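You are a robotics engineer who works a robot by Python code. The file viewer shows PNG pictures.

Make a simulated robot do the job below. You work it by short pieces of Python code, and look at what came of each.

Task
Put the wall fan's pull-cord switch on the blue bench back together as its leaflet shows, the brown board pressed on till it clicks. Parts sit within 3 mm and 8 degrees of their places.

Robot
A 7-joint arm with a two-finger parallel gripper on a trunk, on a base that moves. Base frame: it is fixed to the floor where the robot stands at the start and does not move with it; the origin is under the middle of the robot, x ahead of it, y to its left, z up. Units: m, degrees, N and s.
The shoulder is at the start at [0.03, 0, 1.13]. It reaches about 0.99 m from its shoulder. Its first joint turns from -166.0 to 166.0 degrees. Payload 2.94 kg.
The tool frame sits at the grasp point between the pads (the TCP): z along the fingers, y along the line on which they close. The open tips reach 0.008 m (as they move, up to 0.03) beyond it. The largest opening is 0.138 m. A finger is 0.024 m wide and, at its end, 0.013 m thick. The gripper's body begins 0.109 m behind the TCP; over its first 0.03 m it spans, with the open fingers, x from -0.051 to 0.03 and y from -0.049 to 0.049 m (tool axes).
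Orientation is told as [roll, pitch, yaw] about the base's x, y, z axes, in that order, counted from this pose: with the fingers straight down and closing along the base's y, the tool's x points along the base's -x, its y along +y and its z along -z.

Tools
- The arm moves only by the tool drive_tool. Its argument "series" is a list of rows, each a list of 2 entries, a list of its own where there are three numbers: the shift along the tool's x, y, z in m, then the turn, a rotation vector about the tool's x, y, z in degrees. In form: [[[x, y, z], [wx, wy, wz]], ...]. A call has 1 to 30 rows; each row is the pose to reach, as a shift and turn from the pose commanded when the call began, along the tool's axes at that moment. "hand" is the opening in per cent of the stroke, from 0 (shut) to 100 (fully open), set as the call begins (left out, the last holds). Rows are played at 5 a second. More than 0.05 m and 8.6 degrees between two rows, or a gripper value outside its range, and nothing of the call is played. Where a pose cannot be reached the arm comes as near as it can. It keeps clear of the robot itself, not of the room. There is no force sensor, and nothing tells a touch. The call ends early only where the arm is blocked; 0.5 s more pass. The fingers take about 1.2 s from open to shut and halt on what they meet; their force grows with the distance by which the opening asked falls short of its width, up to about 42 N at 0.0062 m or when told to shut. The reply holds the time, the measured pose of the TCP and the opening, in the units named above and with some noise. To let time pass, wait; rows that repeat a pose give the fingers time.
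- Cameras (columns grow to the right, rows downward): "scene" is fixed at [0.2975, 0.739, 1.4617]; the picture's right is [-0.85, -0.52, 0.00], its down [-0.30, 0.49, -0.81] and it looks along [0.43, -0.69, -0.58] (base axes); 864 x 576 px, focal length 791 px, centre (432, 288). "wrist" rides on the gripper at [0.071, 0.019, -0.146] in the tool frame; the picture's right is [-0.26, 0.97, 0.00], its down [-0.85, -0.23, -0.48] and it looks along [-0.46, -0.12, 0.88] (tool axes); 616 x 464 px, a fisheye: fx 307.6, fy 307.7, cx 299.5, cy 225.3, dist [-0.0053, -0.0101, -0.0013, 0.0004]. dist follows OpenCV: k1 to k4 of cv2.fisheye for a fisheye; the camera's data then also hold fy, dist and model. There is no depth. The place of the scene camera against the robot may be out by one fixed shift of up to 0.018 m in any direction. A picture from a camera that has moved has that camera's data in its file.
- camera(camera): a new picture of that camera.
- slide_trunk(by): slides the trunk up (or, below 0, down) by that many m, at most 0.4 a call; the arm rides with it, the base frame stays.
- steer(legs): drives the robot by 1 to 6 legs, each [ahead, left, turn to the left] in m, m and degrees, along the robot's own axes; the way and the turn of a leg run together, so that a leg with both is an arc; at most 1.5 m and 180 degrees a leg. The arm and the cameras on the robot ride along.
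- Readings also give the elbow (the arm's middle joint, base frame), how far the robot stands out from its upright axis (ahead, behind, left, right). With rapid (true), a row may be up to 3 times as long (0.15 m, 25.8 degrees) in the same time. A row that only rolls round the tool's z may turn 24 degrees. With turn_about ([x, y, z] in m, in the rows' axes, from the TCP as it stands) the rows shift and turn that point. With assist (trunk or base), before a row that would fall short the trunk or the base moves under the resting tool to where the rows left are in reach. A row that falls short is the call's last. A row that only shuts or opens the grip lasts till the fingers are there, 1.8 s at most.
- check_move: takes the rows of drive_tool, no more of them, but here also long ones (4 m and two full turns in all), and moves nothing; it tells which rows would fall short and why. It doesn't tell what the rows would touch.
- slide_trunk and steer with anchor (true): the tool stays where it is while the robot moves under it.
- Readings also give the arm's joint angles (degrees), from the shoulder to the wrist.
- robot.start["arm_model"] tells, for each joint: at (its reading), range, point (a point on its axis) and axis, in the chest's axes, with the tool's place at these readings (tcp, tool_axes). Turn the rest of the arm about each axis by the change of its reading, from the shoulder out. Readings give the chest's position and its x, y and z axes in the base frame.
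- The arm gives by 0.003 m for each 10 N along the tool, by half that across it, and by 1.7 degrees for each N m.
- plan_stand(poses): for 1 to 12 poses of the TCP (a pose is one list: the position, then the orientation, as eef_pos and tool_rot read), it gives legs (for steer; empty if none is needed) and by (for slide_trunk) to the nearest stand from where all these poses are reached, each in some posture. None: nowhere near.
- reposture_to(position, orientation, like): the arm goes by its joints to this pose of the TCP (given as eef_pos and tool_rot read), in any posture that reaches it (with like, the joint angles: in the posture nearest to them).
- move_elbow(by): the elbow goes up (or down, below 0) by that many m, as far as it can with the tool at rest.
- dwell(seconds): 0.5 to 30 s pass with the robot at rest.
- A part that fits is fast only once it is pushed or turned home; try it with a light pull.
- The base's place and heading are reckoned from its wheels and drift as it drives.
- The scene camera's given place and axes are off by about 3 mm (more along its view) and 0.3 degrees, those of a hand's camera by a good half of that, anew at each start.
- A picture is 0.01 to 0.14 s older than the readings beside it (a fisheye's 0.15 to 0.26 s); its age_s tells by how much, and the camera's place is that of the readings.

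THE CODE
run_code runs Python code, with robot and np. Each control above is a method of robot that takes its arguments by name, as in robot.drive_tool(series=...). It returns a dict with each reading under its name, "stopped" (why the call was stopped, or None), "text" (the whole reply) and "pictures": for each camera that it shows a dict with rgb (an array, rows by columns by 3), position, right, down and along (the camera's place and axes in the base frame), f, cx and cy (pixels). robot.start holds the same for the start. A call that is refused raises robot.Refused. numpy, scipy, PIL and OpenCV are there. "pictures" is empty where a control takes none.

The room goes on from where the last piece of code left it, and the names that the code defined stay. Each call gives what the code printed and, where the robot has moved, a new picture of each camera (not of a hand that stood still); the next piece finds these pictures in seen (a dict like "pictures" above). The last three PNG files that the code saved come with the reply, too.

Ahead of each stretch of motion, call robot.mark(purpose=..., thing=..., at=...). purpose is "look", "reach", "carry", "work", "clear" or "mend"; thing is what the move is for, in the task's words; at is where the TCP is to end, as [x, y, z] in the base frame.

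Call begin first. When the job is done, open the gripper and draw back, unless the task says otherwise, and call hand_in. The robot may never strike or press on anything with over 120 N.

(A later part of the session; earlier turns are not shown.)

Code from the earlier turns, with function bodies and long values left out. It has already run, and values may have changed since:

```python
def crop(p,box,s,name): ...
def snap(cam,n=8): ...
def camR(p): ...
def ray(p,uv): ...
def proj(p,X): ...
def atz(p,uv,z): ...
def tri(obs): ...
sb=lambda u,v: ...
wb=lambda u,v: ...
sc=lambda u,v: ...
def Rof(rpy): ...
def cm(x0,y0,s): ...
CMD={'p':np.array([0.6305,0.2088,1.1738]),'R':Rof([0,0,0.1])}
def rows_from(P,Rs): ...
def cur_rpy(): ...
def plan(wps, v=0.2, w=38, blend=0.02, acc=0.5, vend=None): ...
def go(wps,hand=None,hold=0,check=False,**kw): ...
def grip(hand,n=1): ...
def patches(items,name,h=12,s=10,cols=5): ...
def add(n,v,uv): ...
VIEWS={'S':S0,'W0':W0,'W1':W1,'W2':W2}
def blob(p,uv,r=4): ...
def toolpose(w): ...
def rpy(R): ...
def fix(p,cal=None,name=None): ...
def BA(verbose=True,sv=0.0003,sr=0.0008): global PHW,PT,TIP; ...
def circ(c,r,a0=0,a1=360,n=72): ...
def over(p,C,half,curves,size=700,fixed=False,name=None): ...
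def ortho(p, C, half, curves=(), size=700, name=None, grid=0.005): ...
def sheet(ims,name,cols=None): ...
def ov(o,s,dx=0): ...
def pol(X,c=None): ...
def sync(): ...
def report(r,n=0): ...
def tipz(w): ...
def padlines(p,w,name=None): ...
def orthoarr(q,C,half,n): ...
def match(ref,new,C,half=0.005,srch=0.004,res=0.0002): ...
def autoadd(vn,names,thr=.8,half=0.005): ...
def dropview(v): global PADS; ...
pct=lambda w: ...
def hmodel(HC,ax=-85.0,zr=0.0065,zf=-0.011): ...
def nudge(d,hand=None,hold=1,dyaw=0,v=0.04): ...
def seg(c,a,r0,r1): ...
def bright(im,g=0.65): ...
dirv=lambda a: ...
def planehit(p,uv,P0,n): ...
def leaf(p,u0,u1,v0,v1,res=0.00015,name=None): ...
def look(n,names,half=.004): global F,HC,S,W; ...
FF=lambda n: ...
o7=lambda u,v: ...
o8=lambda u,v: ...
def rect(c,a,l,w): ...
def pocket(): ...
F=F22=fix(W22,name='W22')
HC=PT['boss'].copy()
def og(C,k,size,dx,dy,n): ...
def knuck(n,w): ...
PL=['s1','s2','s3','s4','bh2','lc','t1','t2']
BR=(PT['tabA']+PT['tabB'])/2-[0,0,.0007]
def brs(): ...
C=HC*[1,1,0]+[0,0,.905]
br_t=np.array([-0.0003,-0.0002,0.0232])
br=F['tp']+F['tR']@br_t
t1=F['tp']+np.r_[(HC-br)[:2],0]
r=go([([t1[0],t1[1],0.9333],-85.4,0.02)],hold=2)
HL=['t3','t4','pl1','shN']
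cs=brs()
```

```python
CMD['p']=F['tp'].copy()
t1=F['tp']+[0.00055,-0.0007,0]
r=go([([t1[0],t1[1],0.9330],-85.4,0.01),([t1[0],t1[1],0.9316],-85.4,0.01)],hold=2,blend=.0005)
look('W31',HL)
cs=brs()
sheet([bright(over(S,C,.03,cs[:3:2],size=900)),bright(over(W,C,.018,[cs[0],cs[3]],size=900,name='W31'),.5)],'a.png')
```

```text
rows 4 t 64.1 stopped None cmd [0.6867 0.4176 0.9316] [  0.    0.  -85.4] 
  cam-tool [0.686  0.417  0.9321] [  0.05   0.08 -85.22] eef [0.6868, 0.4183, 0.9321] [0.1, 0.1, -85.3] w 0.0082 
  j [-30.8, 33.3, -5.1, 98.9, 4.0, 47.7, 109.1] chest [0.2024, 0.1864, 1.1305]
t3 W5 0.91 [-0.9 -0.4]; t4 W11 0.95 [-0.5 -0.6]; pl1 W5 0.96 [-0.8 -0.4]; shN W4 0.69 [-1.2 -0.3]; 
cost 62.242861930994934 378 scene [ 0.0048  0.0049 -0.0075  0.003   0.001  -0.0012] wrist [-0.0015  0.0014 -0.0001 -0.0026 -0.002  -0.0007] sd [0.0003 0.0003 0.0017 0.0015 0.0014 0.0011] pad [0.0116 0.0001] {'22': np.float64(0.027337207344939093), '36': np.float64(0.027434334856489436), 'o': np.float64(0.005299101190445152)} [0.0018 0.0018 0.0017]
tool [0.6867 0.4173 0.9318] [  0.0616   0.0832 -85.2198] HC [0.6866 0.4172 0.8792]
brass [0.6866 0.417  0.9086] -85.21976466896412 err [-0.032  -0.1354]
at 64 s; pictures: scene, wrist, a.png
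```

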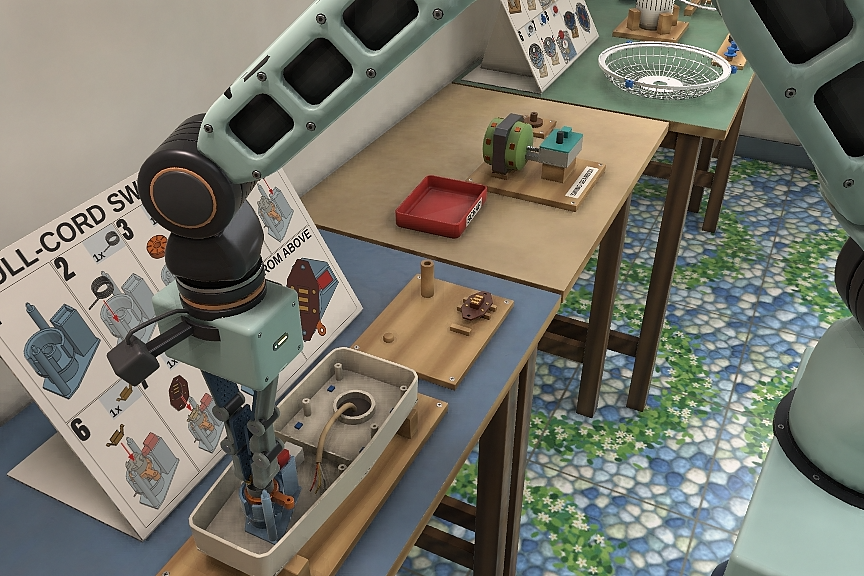

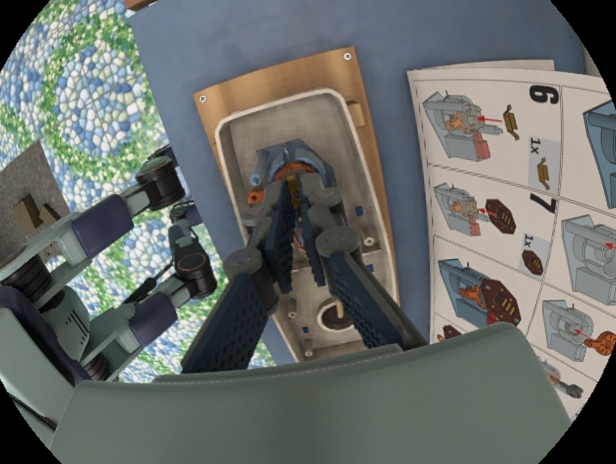

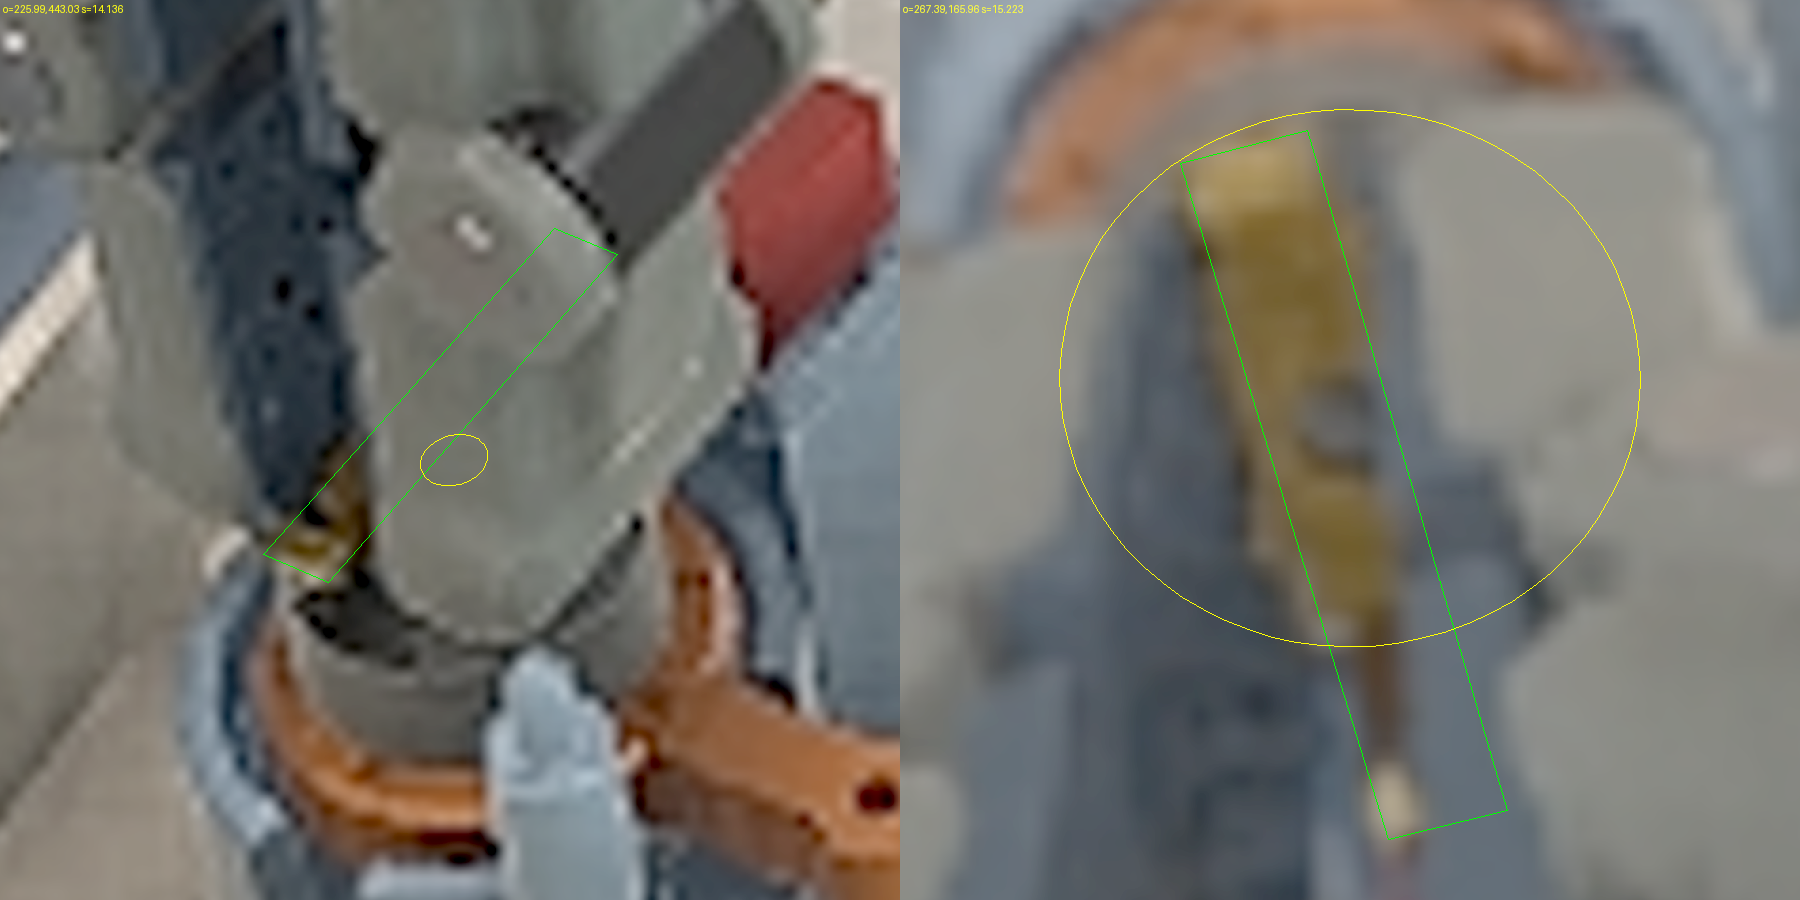

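```python
CMD['p']=F['tp'].copy()
r=go([([F['tp'][0],F['tp'][1]+0.0001,0.9282],-85.4,0.012)],hold=2)
look('W32',HL)
cs=brs()
sheet([bright(over(S,C,.03,cs[:3:2],size=900)),bright(over(W,C,.018,[cs[0],cs[3]],size=900,name='W32'),.5)],'a.png')
```

```text
rows 4 t 65.0 stopped None cmd [0.6867 0.4174 0.9282] [  0.    0.  -85.4] 
  cam-tool [0.6861 0.4178 0.9287] [  0.13   0.15 -85.05] eef [0.6857, 0.4188, 0.9283] [0.1, 0.1, -85.2] w 0.0082 
  j [-30.9, 33.6, -5.1, 99.0, 4.0, 47.3, 109.1] chest [0.2024, 0.1864, 1.1305]
t3 W5 0.92 [-0.2 -0.5]; t4 W11 0.96 [-0.  -0.2]; pl1 W5 0.96 [-0.1 -0.3]; shN W4 0.65 [-0.7  0. ]; 
cost 62.353797554031345 384 scene [ 0.0048  0.0049 -0.0075  0.003   0.001  -0.0011] wrist [-0.0015  0.0014 -0.0001 -0.0026 -0.002  -0.0007] sd [0.0003 0.0003 0.0017 0.0015 0.0014 0.0011] pad [0.0116 0.0001] {'22': np.float64(0.02733459478998767), '36': np.float64(0.027433912578410213), 'o': np.float64(0.005301442090768131)} [0.0018 0.0018 0.0017]
tool [0.6863 0.4181 0.9286] [  0.1338   0.1583 -85.0605] HC [0.6866 0.4172 0.8792]
brass [0.6861 0.4178 0.9054] -85.06045806280667 err [-0.4636  0.68  ]
at 65 s; pictures: scene, wrist, a.png
```

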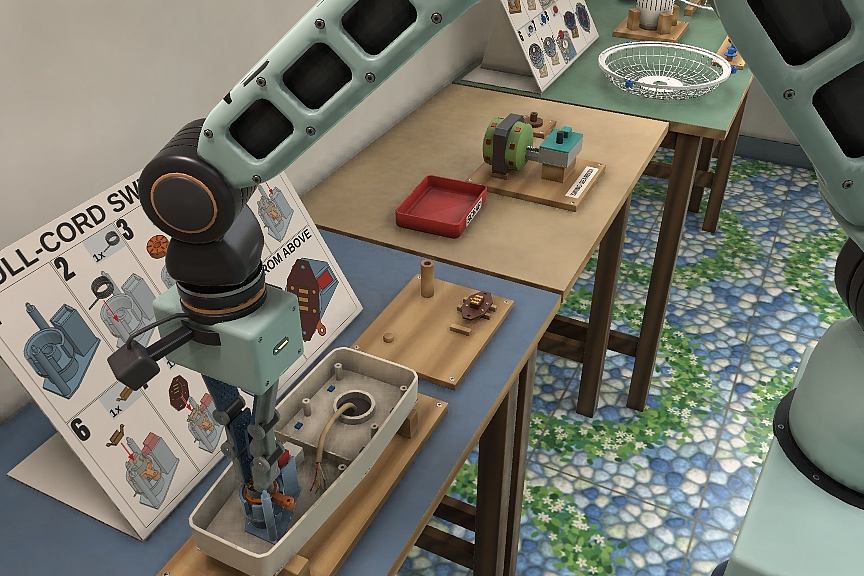

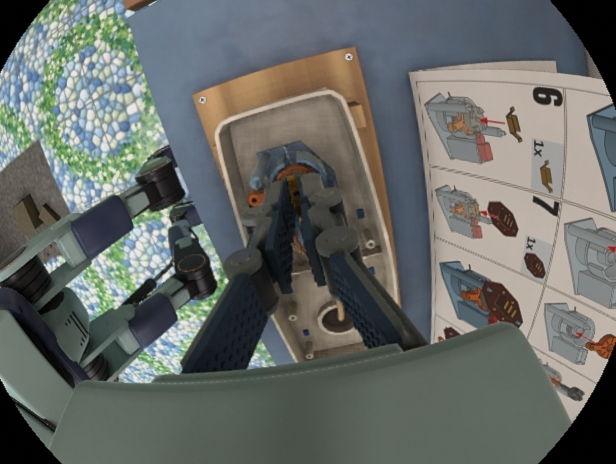

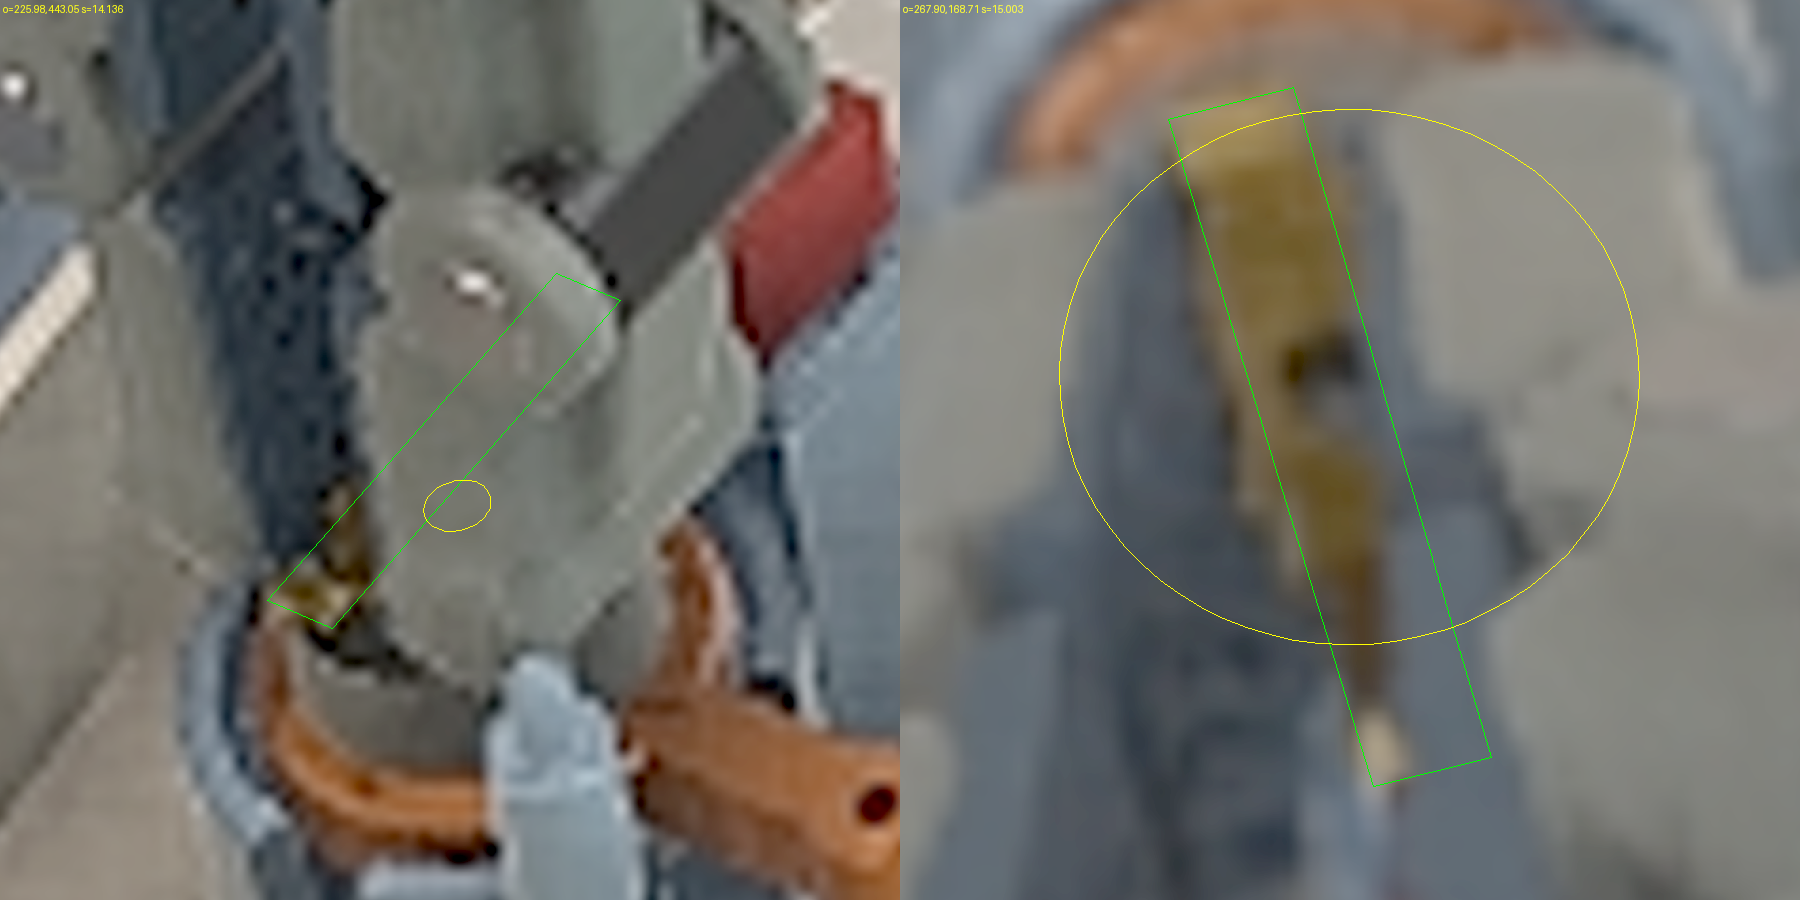

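```python
robot.mark(purpose="clear",thing="brass contact",at=list(map(float,F['tp'])))
r=grip(pct(0.0125),3)
look('W33',HL)
b0=HC*[1,1,0]+[0,0,.9042]
sheet([bright(over(S,C,.03,[rect(b0,95,.03,.005)],size=800)),bright(over(W,C,.02,[rect(b0,95,.03,.005)],size=800,name='W33'),.5)],'a.png')
BB=(PT['bh1']+PT['bh2'])/2;print(BB,pol(PT['bh1'],PT['bh2']))
ims=[bright(ortho(VIEWS[n],BB,.038,size=600,name=n),.7) for n in('S','W2','W3','W13','W26','W28')]
sheet(ims,'b.png',3)
ims=[bright(over(VIEWS[n],BB,.04,[],size=600,name=n),.7) for n in('S','W2','W3','W13','W26','W28')]
sheet(ims,'c.png',3)
```

```text
rows 3 t 66.0 stopped None cmd [0.6867 0.4174 0.9282] [  0.    0.  -85.4] 
  cam-tool [0.6863 0.4174 0.9288] [  0.13   0.15 -85.05] eef [0.6859, 0.4185, 0.9283] [0.1, 0.1, -85.2] w 0.0121 
  j [-30.8, 33.6, -5.1, 99.0, 4.0, 47.3, 109.1] chest [0.2024, 0.1865, 1.1305]
t3 W5 0.94 [-0.  -0.5]; t4 W11 0.94 [ 0.1 -0.3]; pl1 W5 0.95 [-0.2 -0.4]; shN W4 0.6 [-0.5 -0.2]; 
cost 62.56989577228455 390 scene [ 0.0048  0.0048 -0.0075  0.003   0.001  -0.0011] wrist [-0.0015  0.0014 -0.0001 -0.0026 -0.002  -0.0007] sd [0.0003 0.0003 0.0017 0.0015 0.0014 0.0011] pad [0.0116 0.0001] {'22': np.float64(0.02732916998865659), '36': np.float64(0.027430780278746677), 'o': np.float64(0.005301619066522428)} [0.0018 0.0018 0.0017]
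tool [0.6864 0.4177 0.9288] [  0.1285   0.1552 -85.0469] HC [0.6866 0.4171 0.8792]
[ 0.6955 -0.01    0.8207] r=54.2 a=94.6 X=[0.6933 0.017  0.821 ]
at 66 s; pictures: scene, wrist, a.png, b.png, c.png
```

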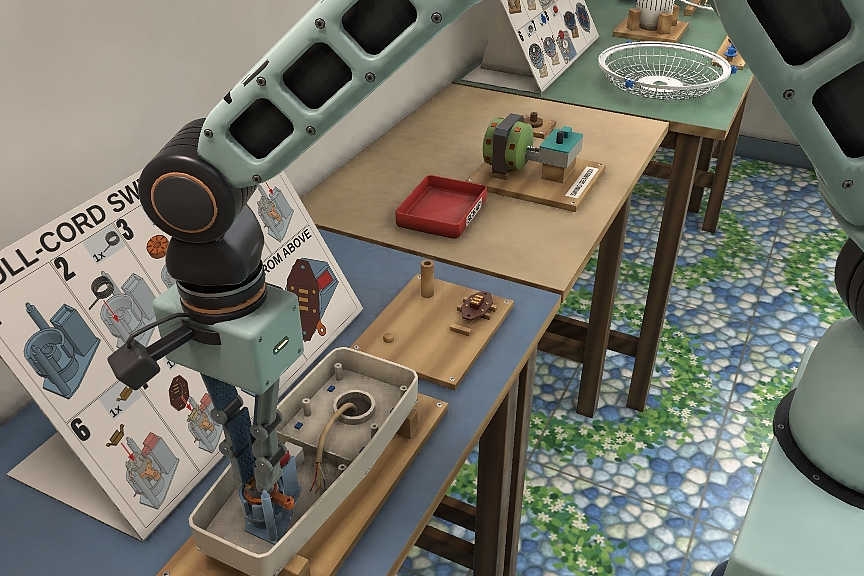

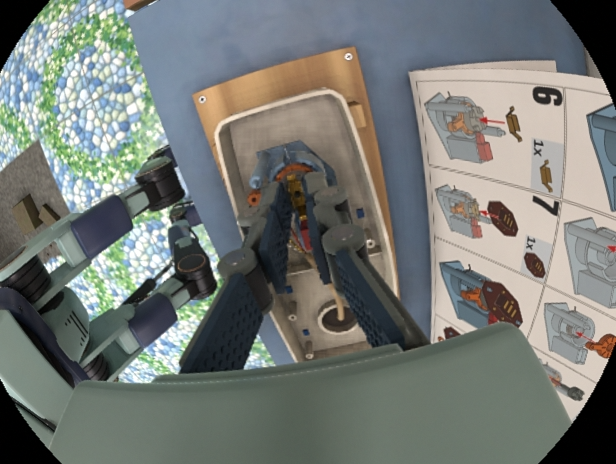

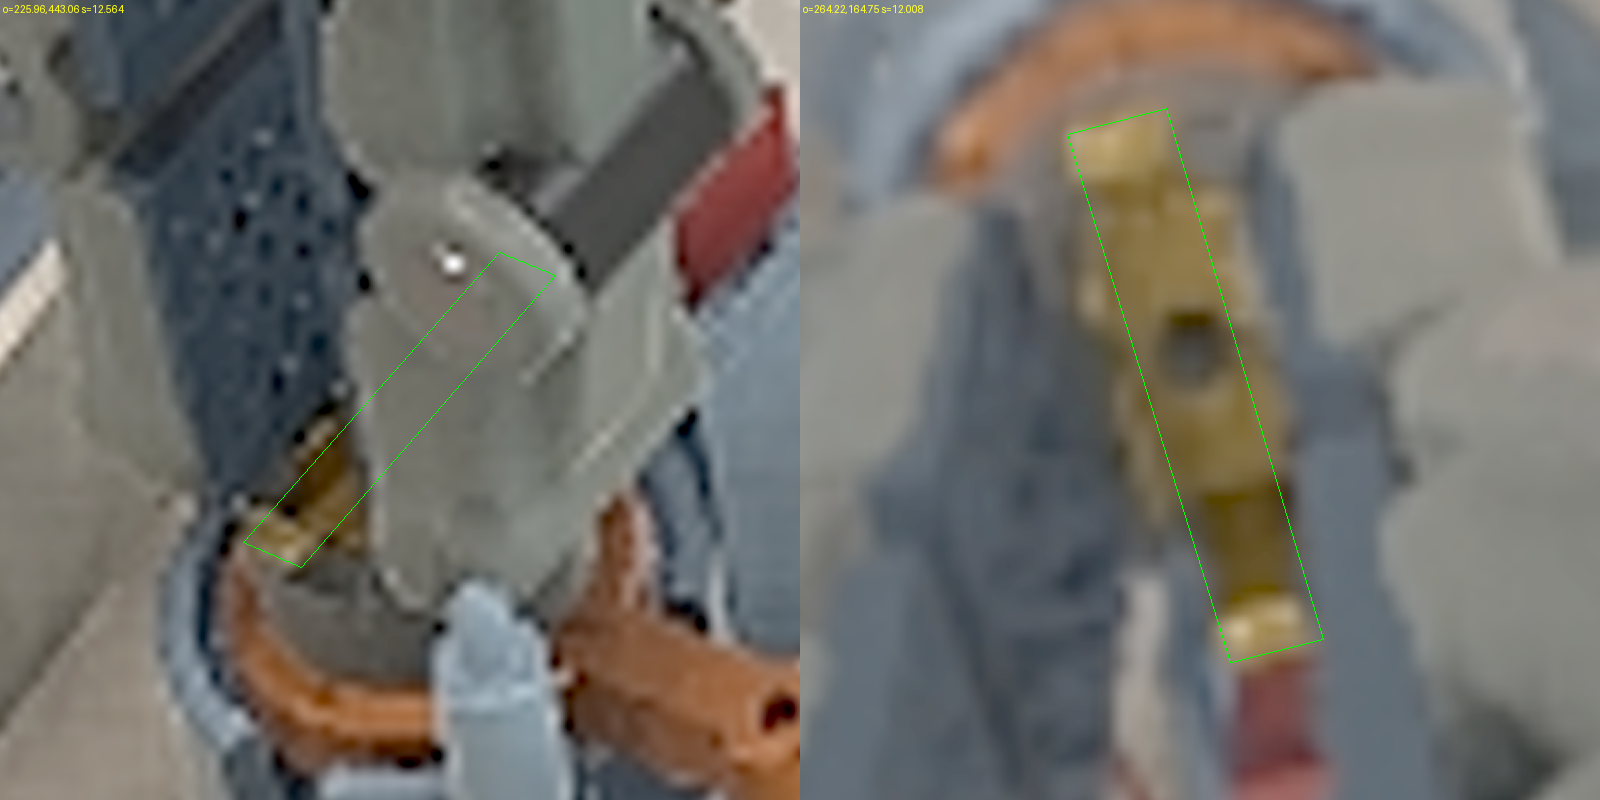

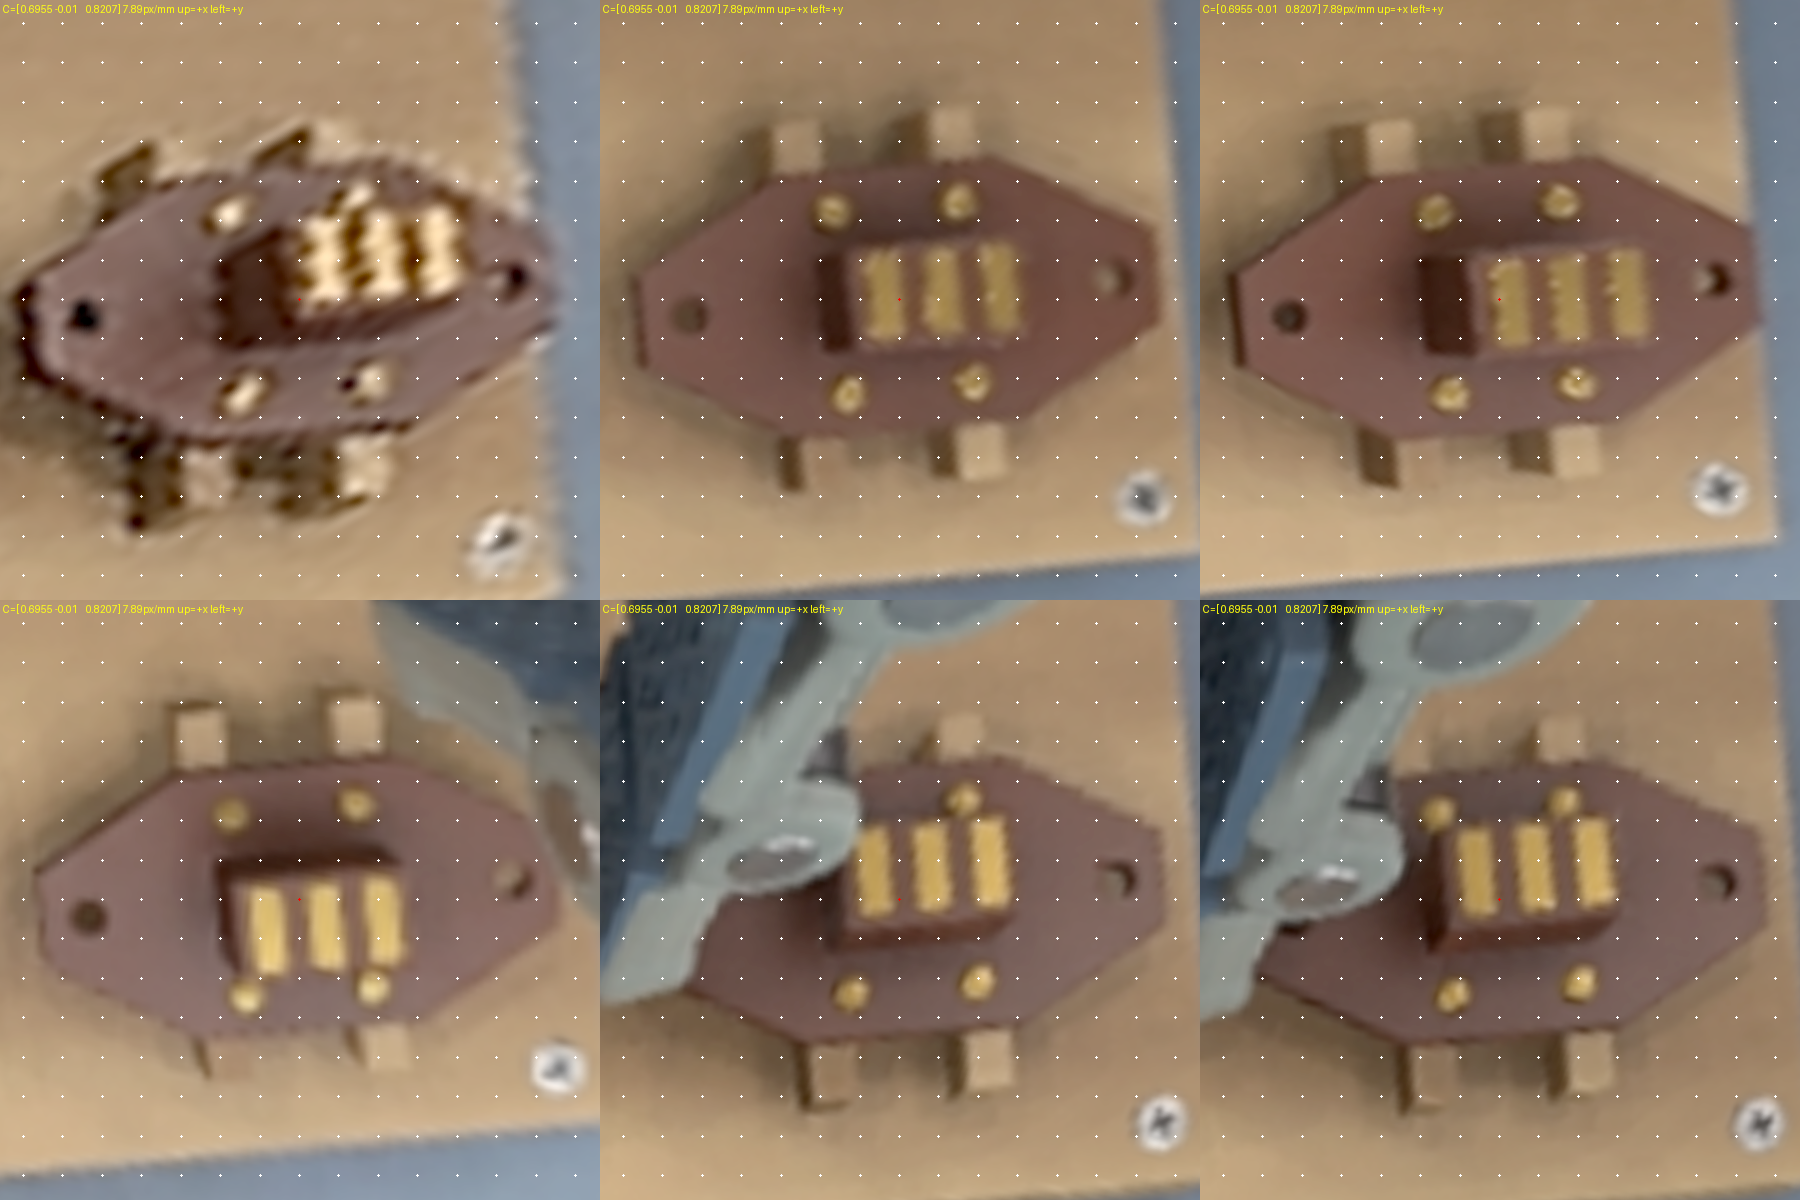

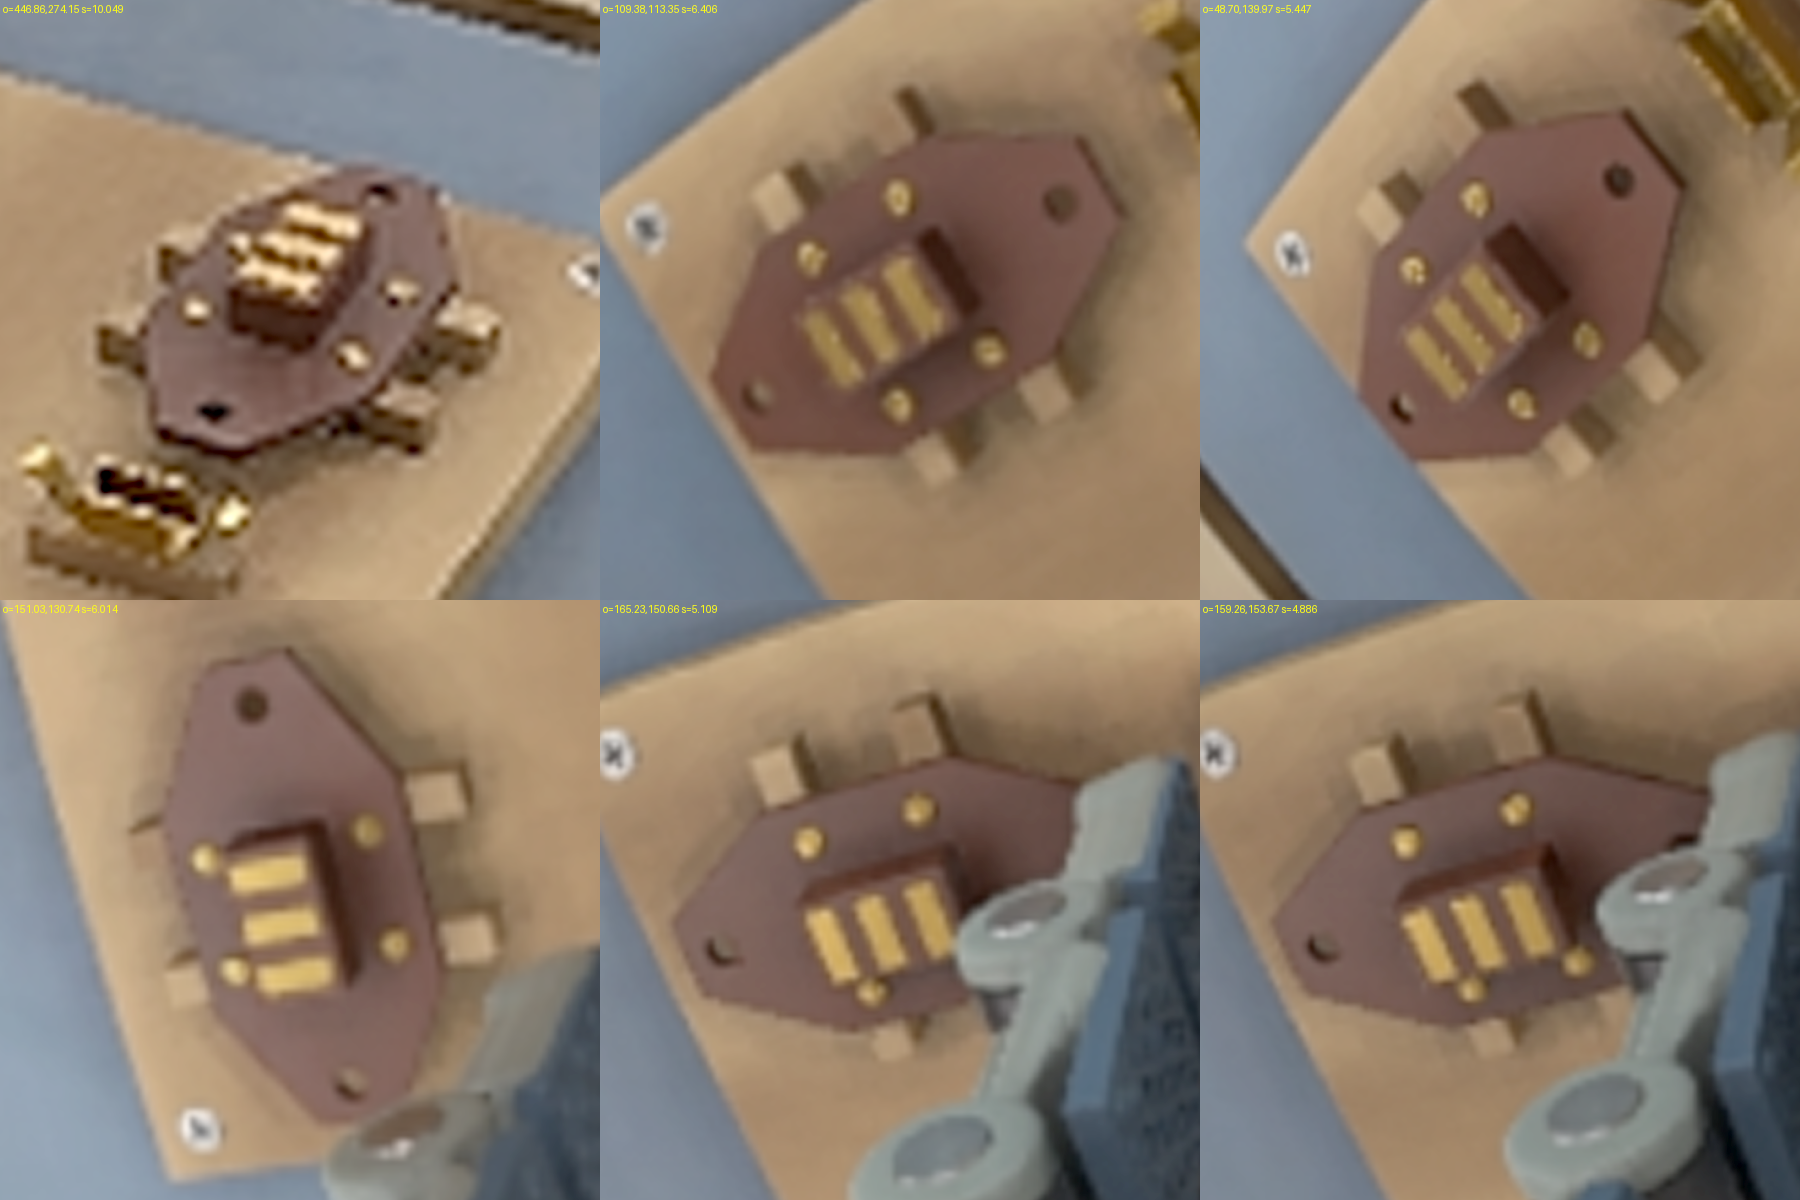

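```python
CMD['p']=F['tp'].copy();CMD['R']=Rof([0.1,0.12,-85.15])
robot.mark(purpose="reach",thing="brown board",at=[0.6955,-0.010,0.8493])
r=go([([CMD['p'][0],CMD['p'][1],0.945],-85.15,0.08),([CMD['p'][0],CMD['p'][1],0.978],-85.15,0.15),([0.695,0.08,0.955],-85),([BB[0],BB[1],0.91],-85),([BB[0],BB[1],0.861],-85,0.08)],blend=0.02,hand=pct(0.022),hold=2,v=0.22)
PL=['s1','s2','s3','s4','bh1','lc']
look('W34',PL)
BB=(PT['bh1']+PT['bh2'])/2;print(BB,pol(PT['bh1'],PT['bh2']),F['tR'].T@(BB-F['tp']))
cs=padlines(W,r['gripper_width'],'W34')+[rect(BB,95,.022,.013),rect(BB+[0,0,.009],95,.022,.013),circ(PT['bh1'],.0021)]
sheet([over(S,BB,.045,cs,size=800),bright(over(W,BB,.04,cs,size=800,name='W34'))],'a.png')
sheet([bright(over(S,HC+[0,0,.02],.045,[],size=1100))],'b.png')
```

```text
rows 18 t 69.8 stopped None cmd [ 0.6955 -0.01    0.861 ] [  0.   0. -85.] 
  cam-tool [ 0.6937 -0.0095  0.8626] [  0.02  -0.26 -85.1 ] eef [0.6934, -0.0084, 0.8626] [0.0, -0.2, -85.2] w 0.0222 
  j [15.5, 39.9, -9.8, 101.9, 9.7, 39.0, 54.6] chest [0.2025, 0.1865, 1.1301]
s1 W9 0.0 None; s4 W3 0.0 None; bh1 W9 0.94 [ 0.  -0.8]; lc W9 0.97 [0.5 0.5]; 
cost 63.54504438251767 394 scene [ 0.0047  0.0049 -0.0076  0.0028  0.001  -0.0011] wrist [-0.0015  0.0014 -0.0001 -0.0024 -0.0021 -0.0007] sd [0.0003 0.0003 0.0017 0.0015 0.0014 0.001 ] pad [0.0116 0.0001] {'22': np.float64(0.027322379606570087), '36': np.float64(0.02742062608102497), 'o': np.float64(0.005285988820022055)} [0.0018 0.0018 0.0017]
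tool [ 0.6935 -0.0091  0.862 ] [  0.0132  -0.2583 -85.1321] HC [0.6866 0.4171 0.8792]
[ 0.6955 -0.0101  0.8208] r=54.2 a=94.6 X=[0.6933 0.0169 0.821 ] [-0.001   0.0019  0.0413]
at 70 s; pictures: scene, wrist, a.png, b.png
```

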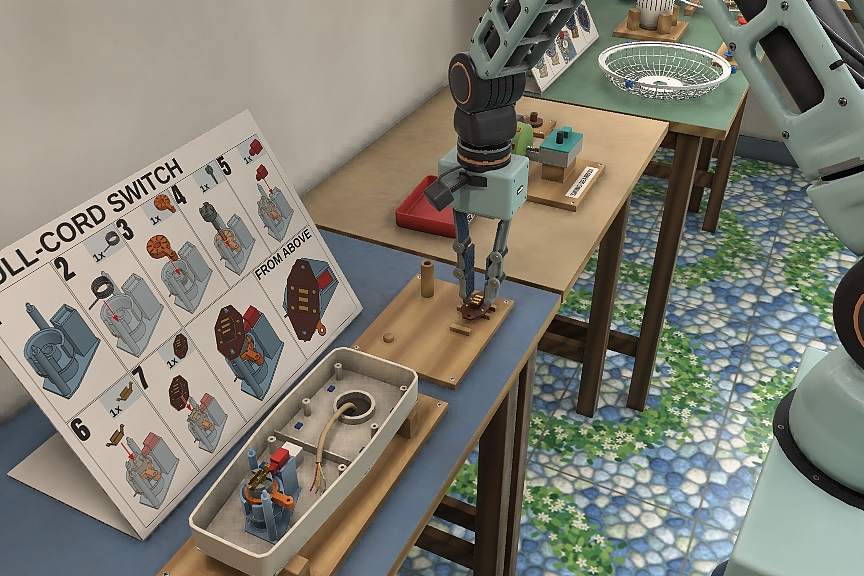

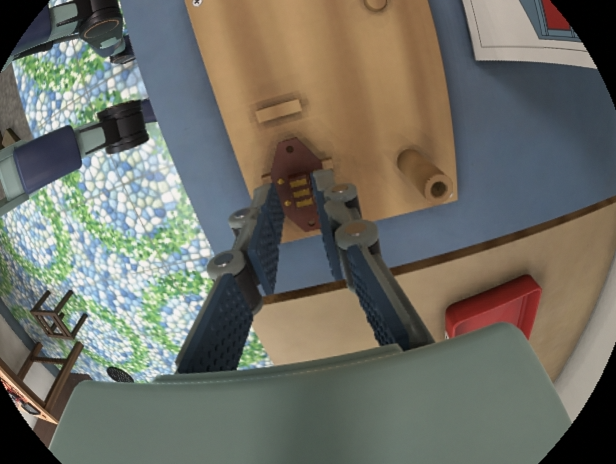

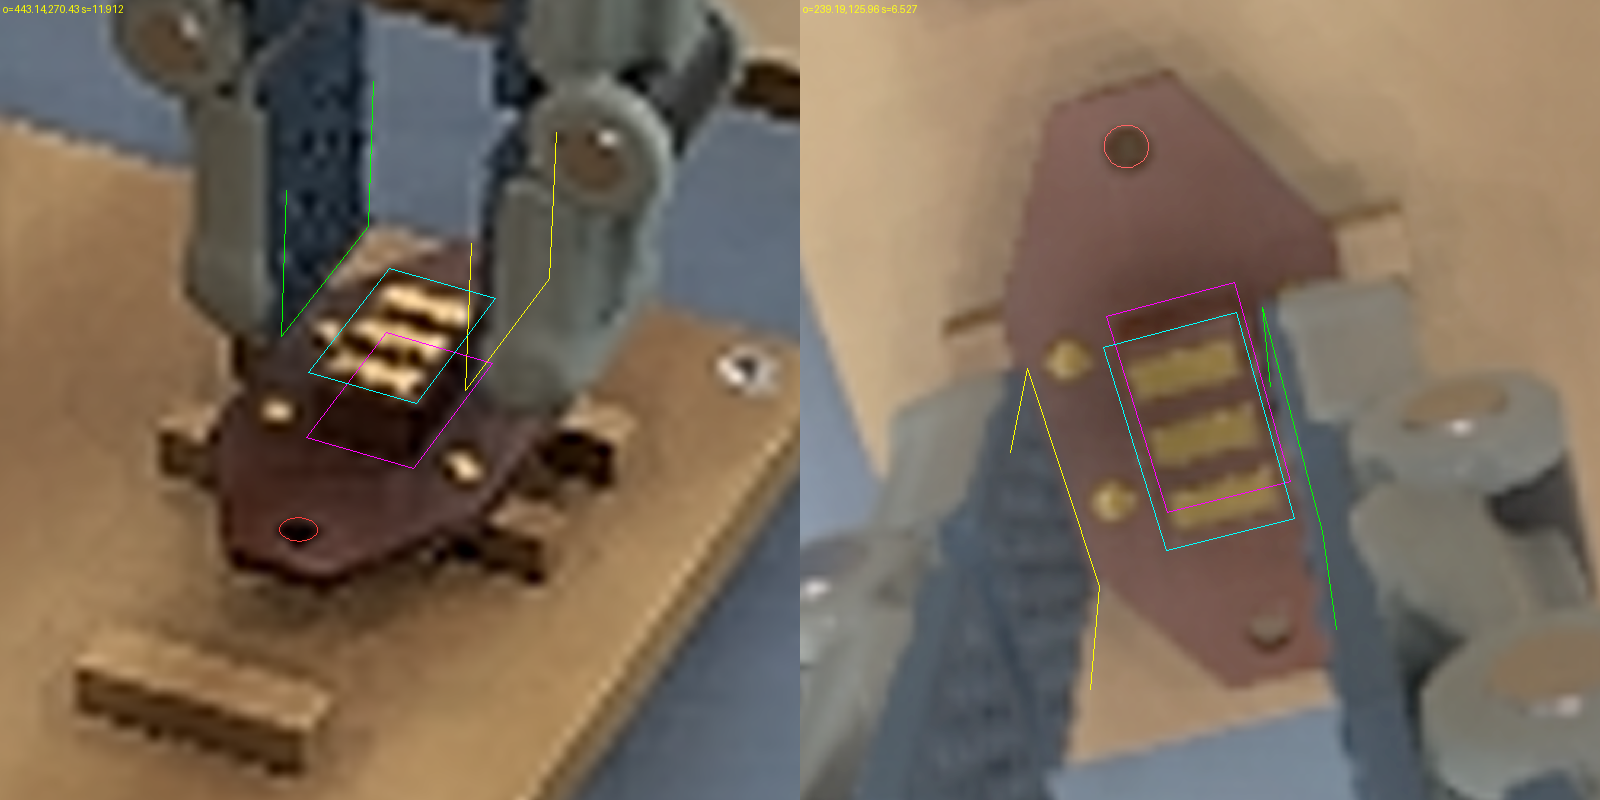

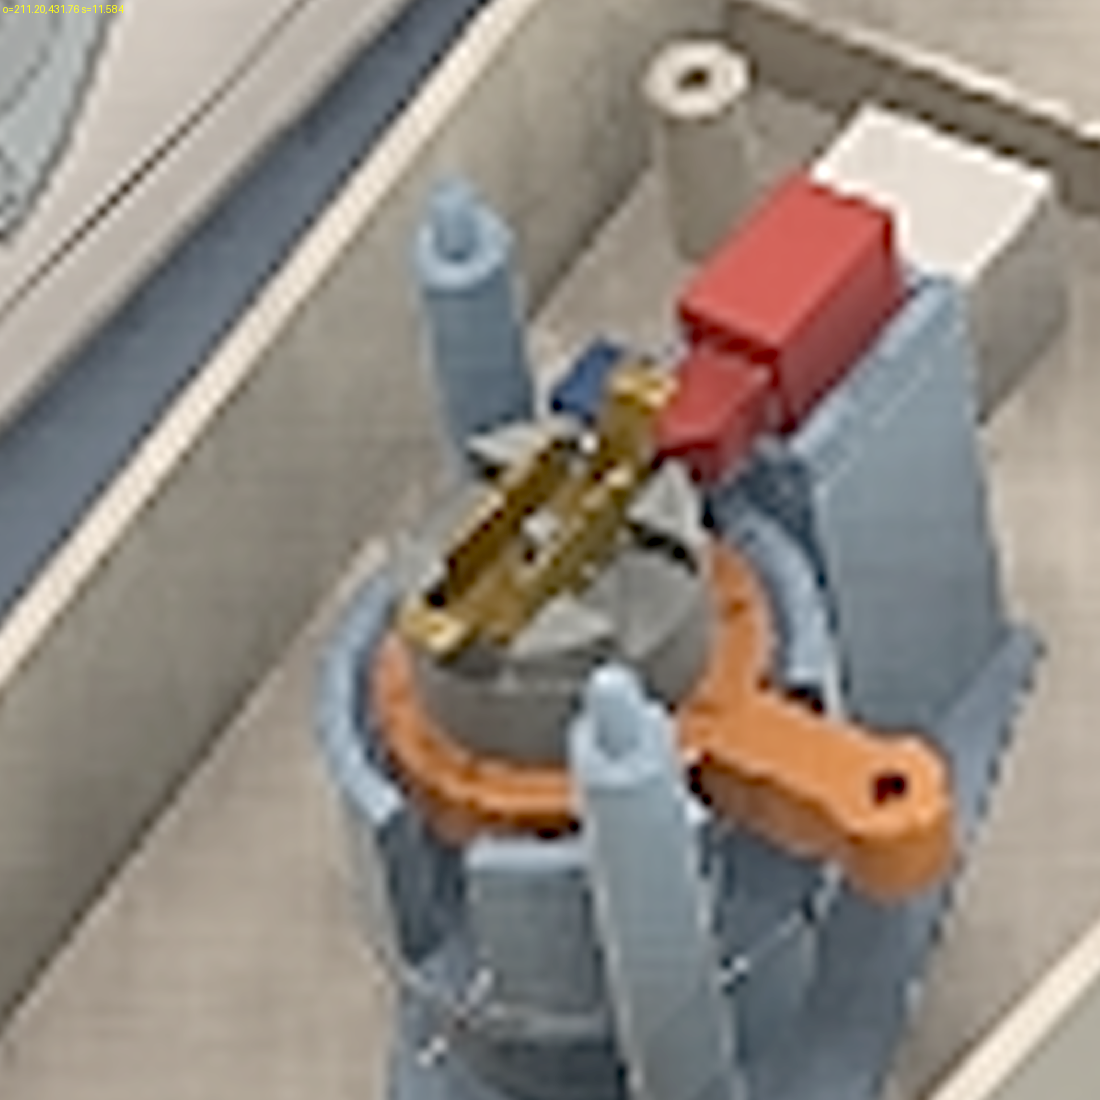

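```python
CMD['p']=F['tp'].copy();CMD['R']=Rof([0.0,-0.22,-85.15])
r=go([([BB[0],BB[1],0.858],-85.1,0.03),([BB[0],BB[1],0.8497],-85.1,0.03)],hold=2,blend=.002)
add('bh2','W34',ov((239.19,125.96),6.527,800)(1267,630))
PL=['bh1','bh2','lc']
look('W35',PL)
BB=(PT['bh1']+PT['bh2'])/2;print(BB,pol(PT['bh1'],PT['bh2']),F['tR'].T@(BB-F['tp']))
cs=padlines(W,r['gripper_width'],'W35')+[rect(BB,95,.022,.012),rect(BB+[0,0,.008],95,.022,.012),circ(PT['bh1'],.0021)]
sheet([over(S,BB,.045,cs,size=800),bright(over(W,BB,.04,cs,size=800,name='W35'))],'a.png')
```

```text
rows 5 t 70.9 stopped None cmd [ 0.6955 -0.0101  0.8497] [  0.    0.  -85.1] 
  cam-tool [ 0.6958 -0.0121  0.848 ] [ -0.06  -0.29 -85.14] eef [0.6954, -0.0103, 0.8492] [0.0, -0.2, -85.2] w 0.0222 
  j [15.8, 41.8, -9.5, 101.2, 10.1, 37.8, 54.4] chest [0.2024, 0.1865, 1.1301]
bh1 W34 0.98 [-0.3 -1.1]; bh2 W34 0.85 [-0.4 -1. ]; lc W9 0.97 [-1.4 -0.7]; 
cost 64.85243006759664 402 scene [ 0.0048  0.0051 -0.0074  0.0029  0.0011 -0.0012] wrist [-0.0015  0.0015 -0.0001 -0.0024 -0.0019 -0.0006] sd [0.0003 0.0003 0.0017 0.0015 0.0013 0.001 ] pad [0.0116 0.0001] {'22': np.float64(0.02741931055430854), '36': np.float64(0.02751926783383774), 'o': np.float64(0.005344768358728725)} [0.0018 0.0018 0.0017]
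tool [ 0.6962 -0.011   0.8484] [ -0.0435  -0.287  -85.1617] HC [0.6866 0.4172 0.8791]
[ 0.6955 -0.0103  0.8206] r=54.2 a=94.7 X=[0.6933 0.0168 0.8209] [ 0.0009 -0.0006  0.0277]
at 71 s; pictures: scene, wrist, a.png
```

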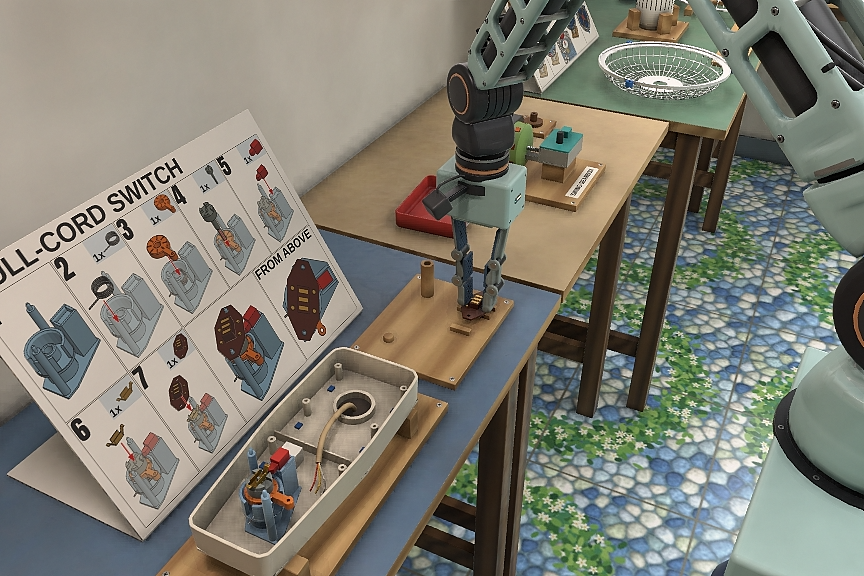

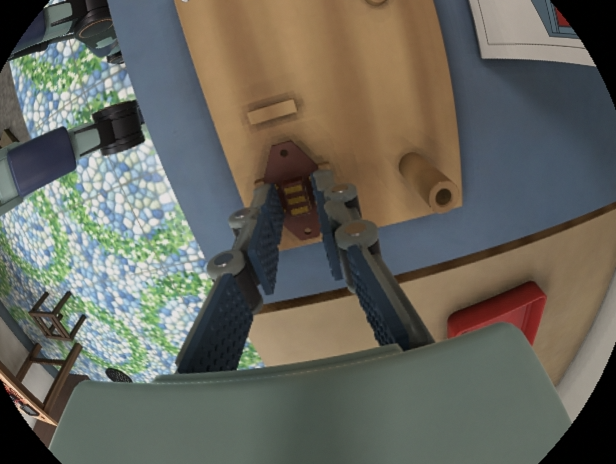

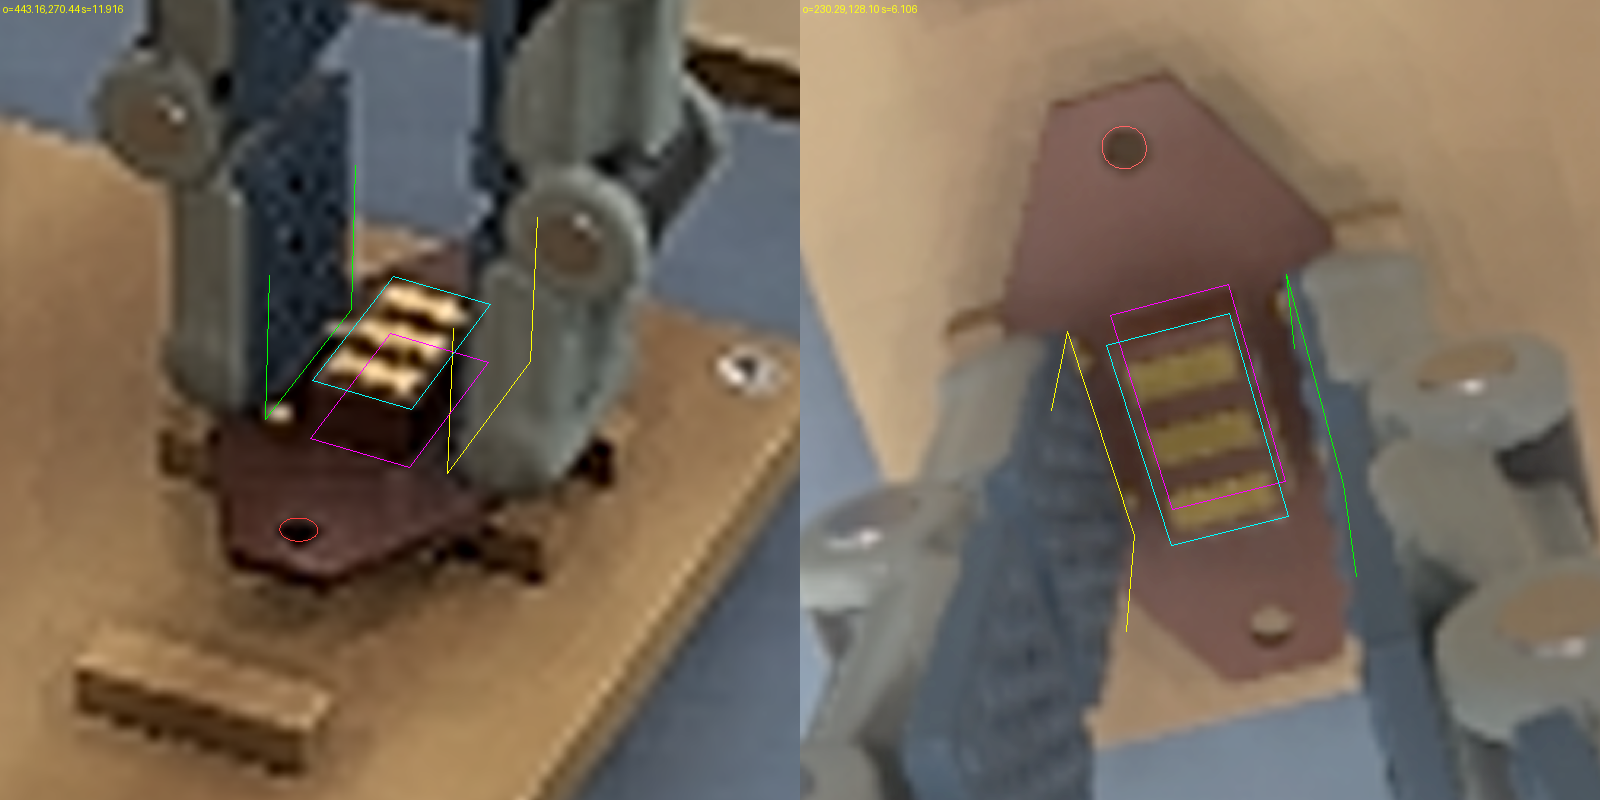

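```python
r=nudge([-0.0005,0.0004,0.0007],hand=pct(0.005),hold=4)
W36=snap('wrist',6);S36=snap('scene',6)
F=fix(W36)
cs=[circ(PT['bh1'],.0021)]
sheet([over(S36,BB,.045,cs,size=800),bright(over(W36,BB,.04,[],size=800))],'a.png')
```

```text
rows 5 t 72.5 stopped None cmd [ 0.695  -0.0097  0.8504] [  0.    0.  -85.1] 
  cam-tool [ 0.6946 -0.0109  0.8473] [ -0.22   0.13 -85.07] eef [0.6939, -0.0102, 0.8483] [-0.2, 0.1, -85.2] w 0.013 
  j [16.0, 41.7, -9.4, 101.2, 10.2, 38.1, 54.2] chest [0.2025, 0.1865, 1.1301]
at 73 s; pictures: scene, wrist, a.png
```

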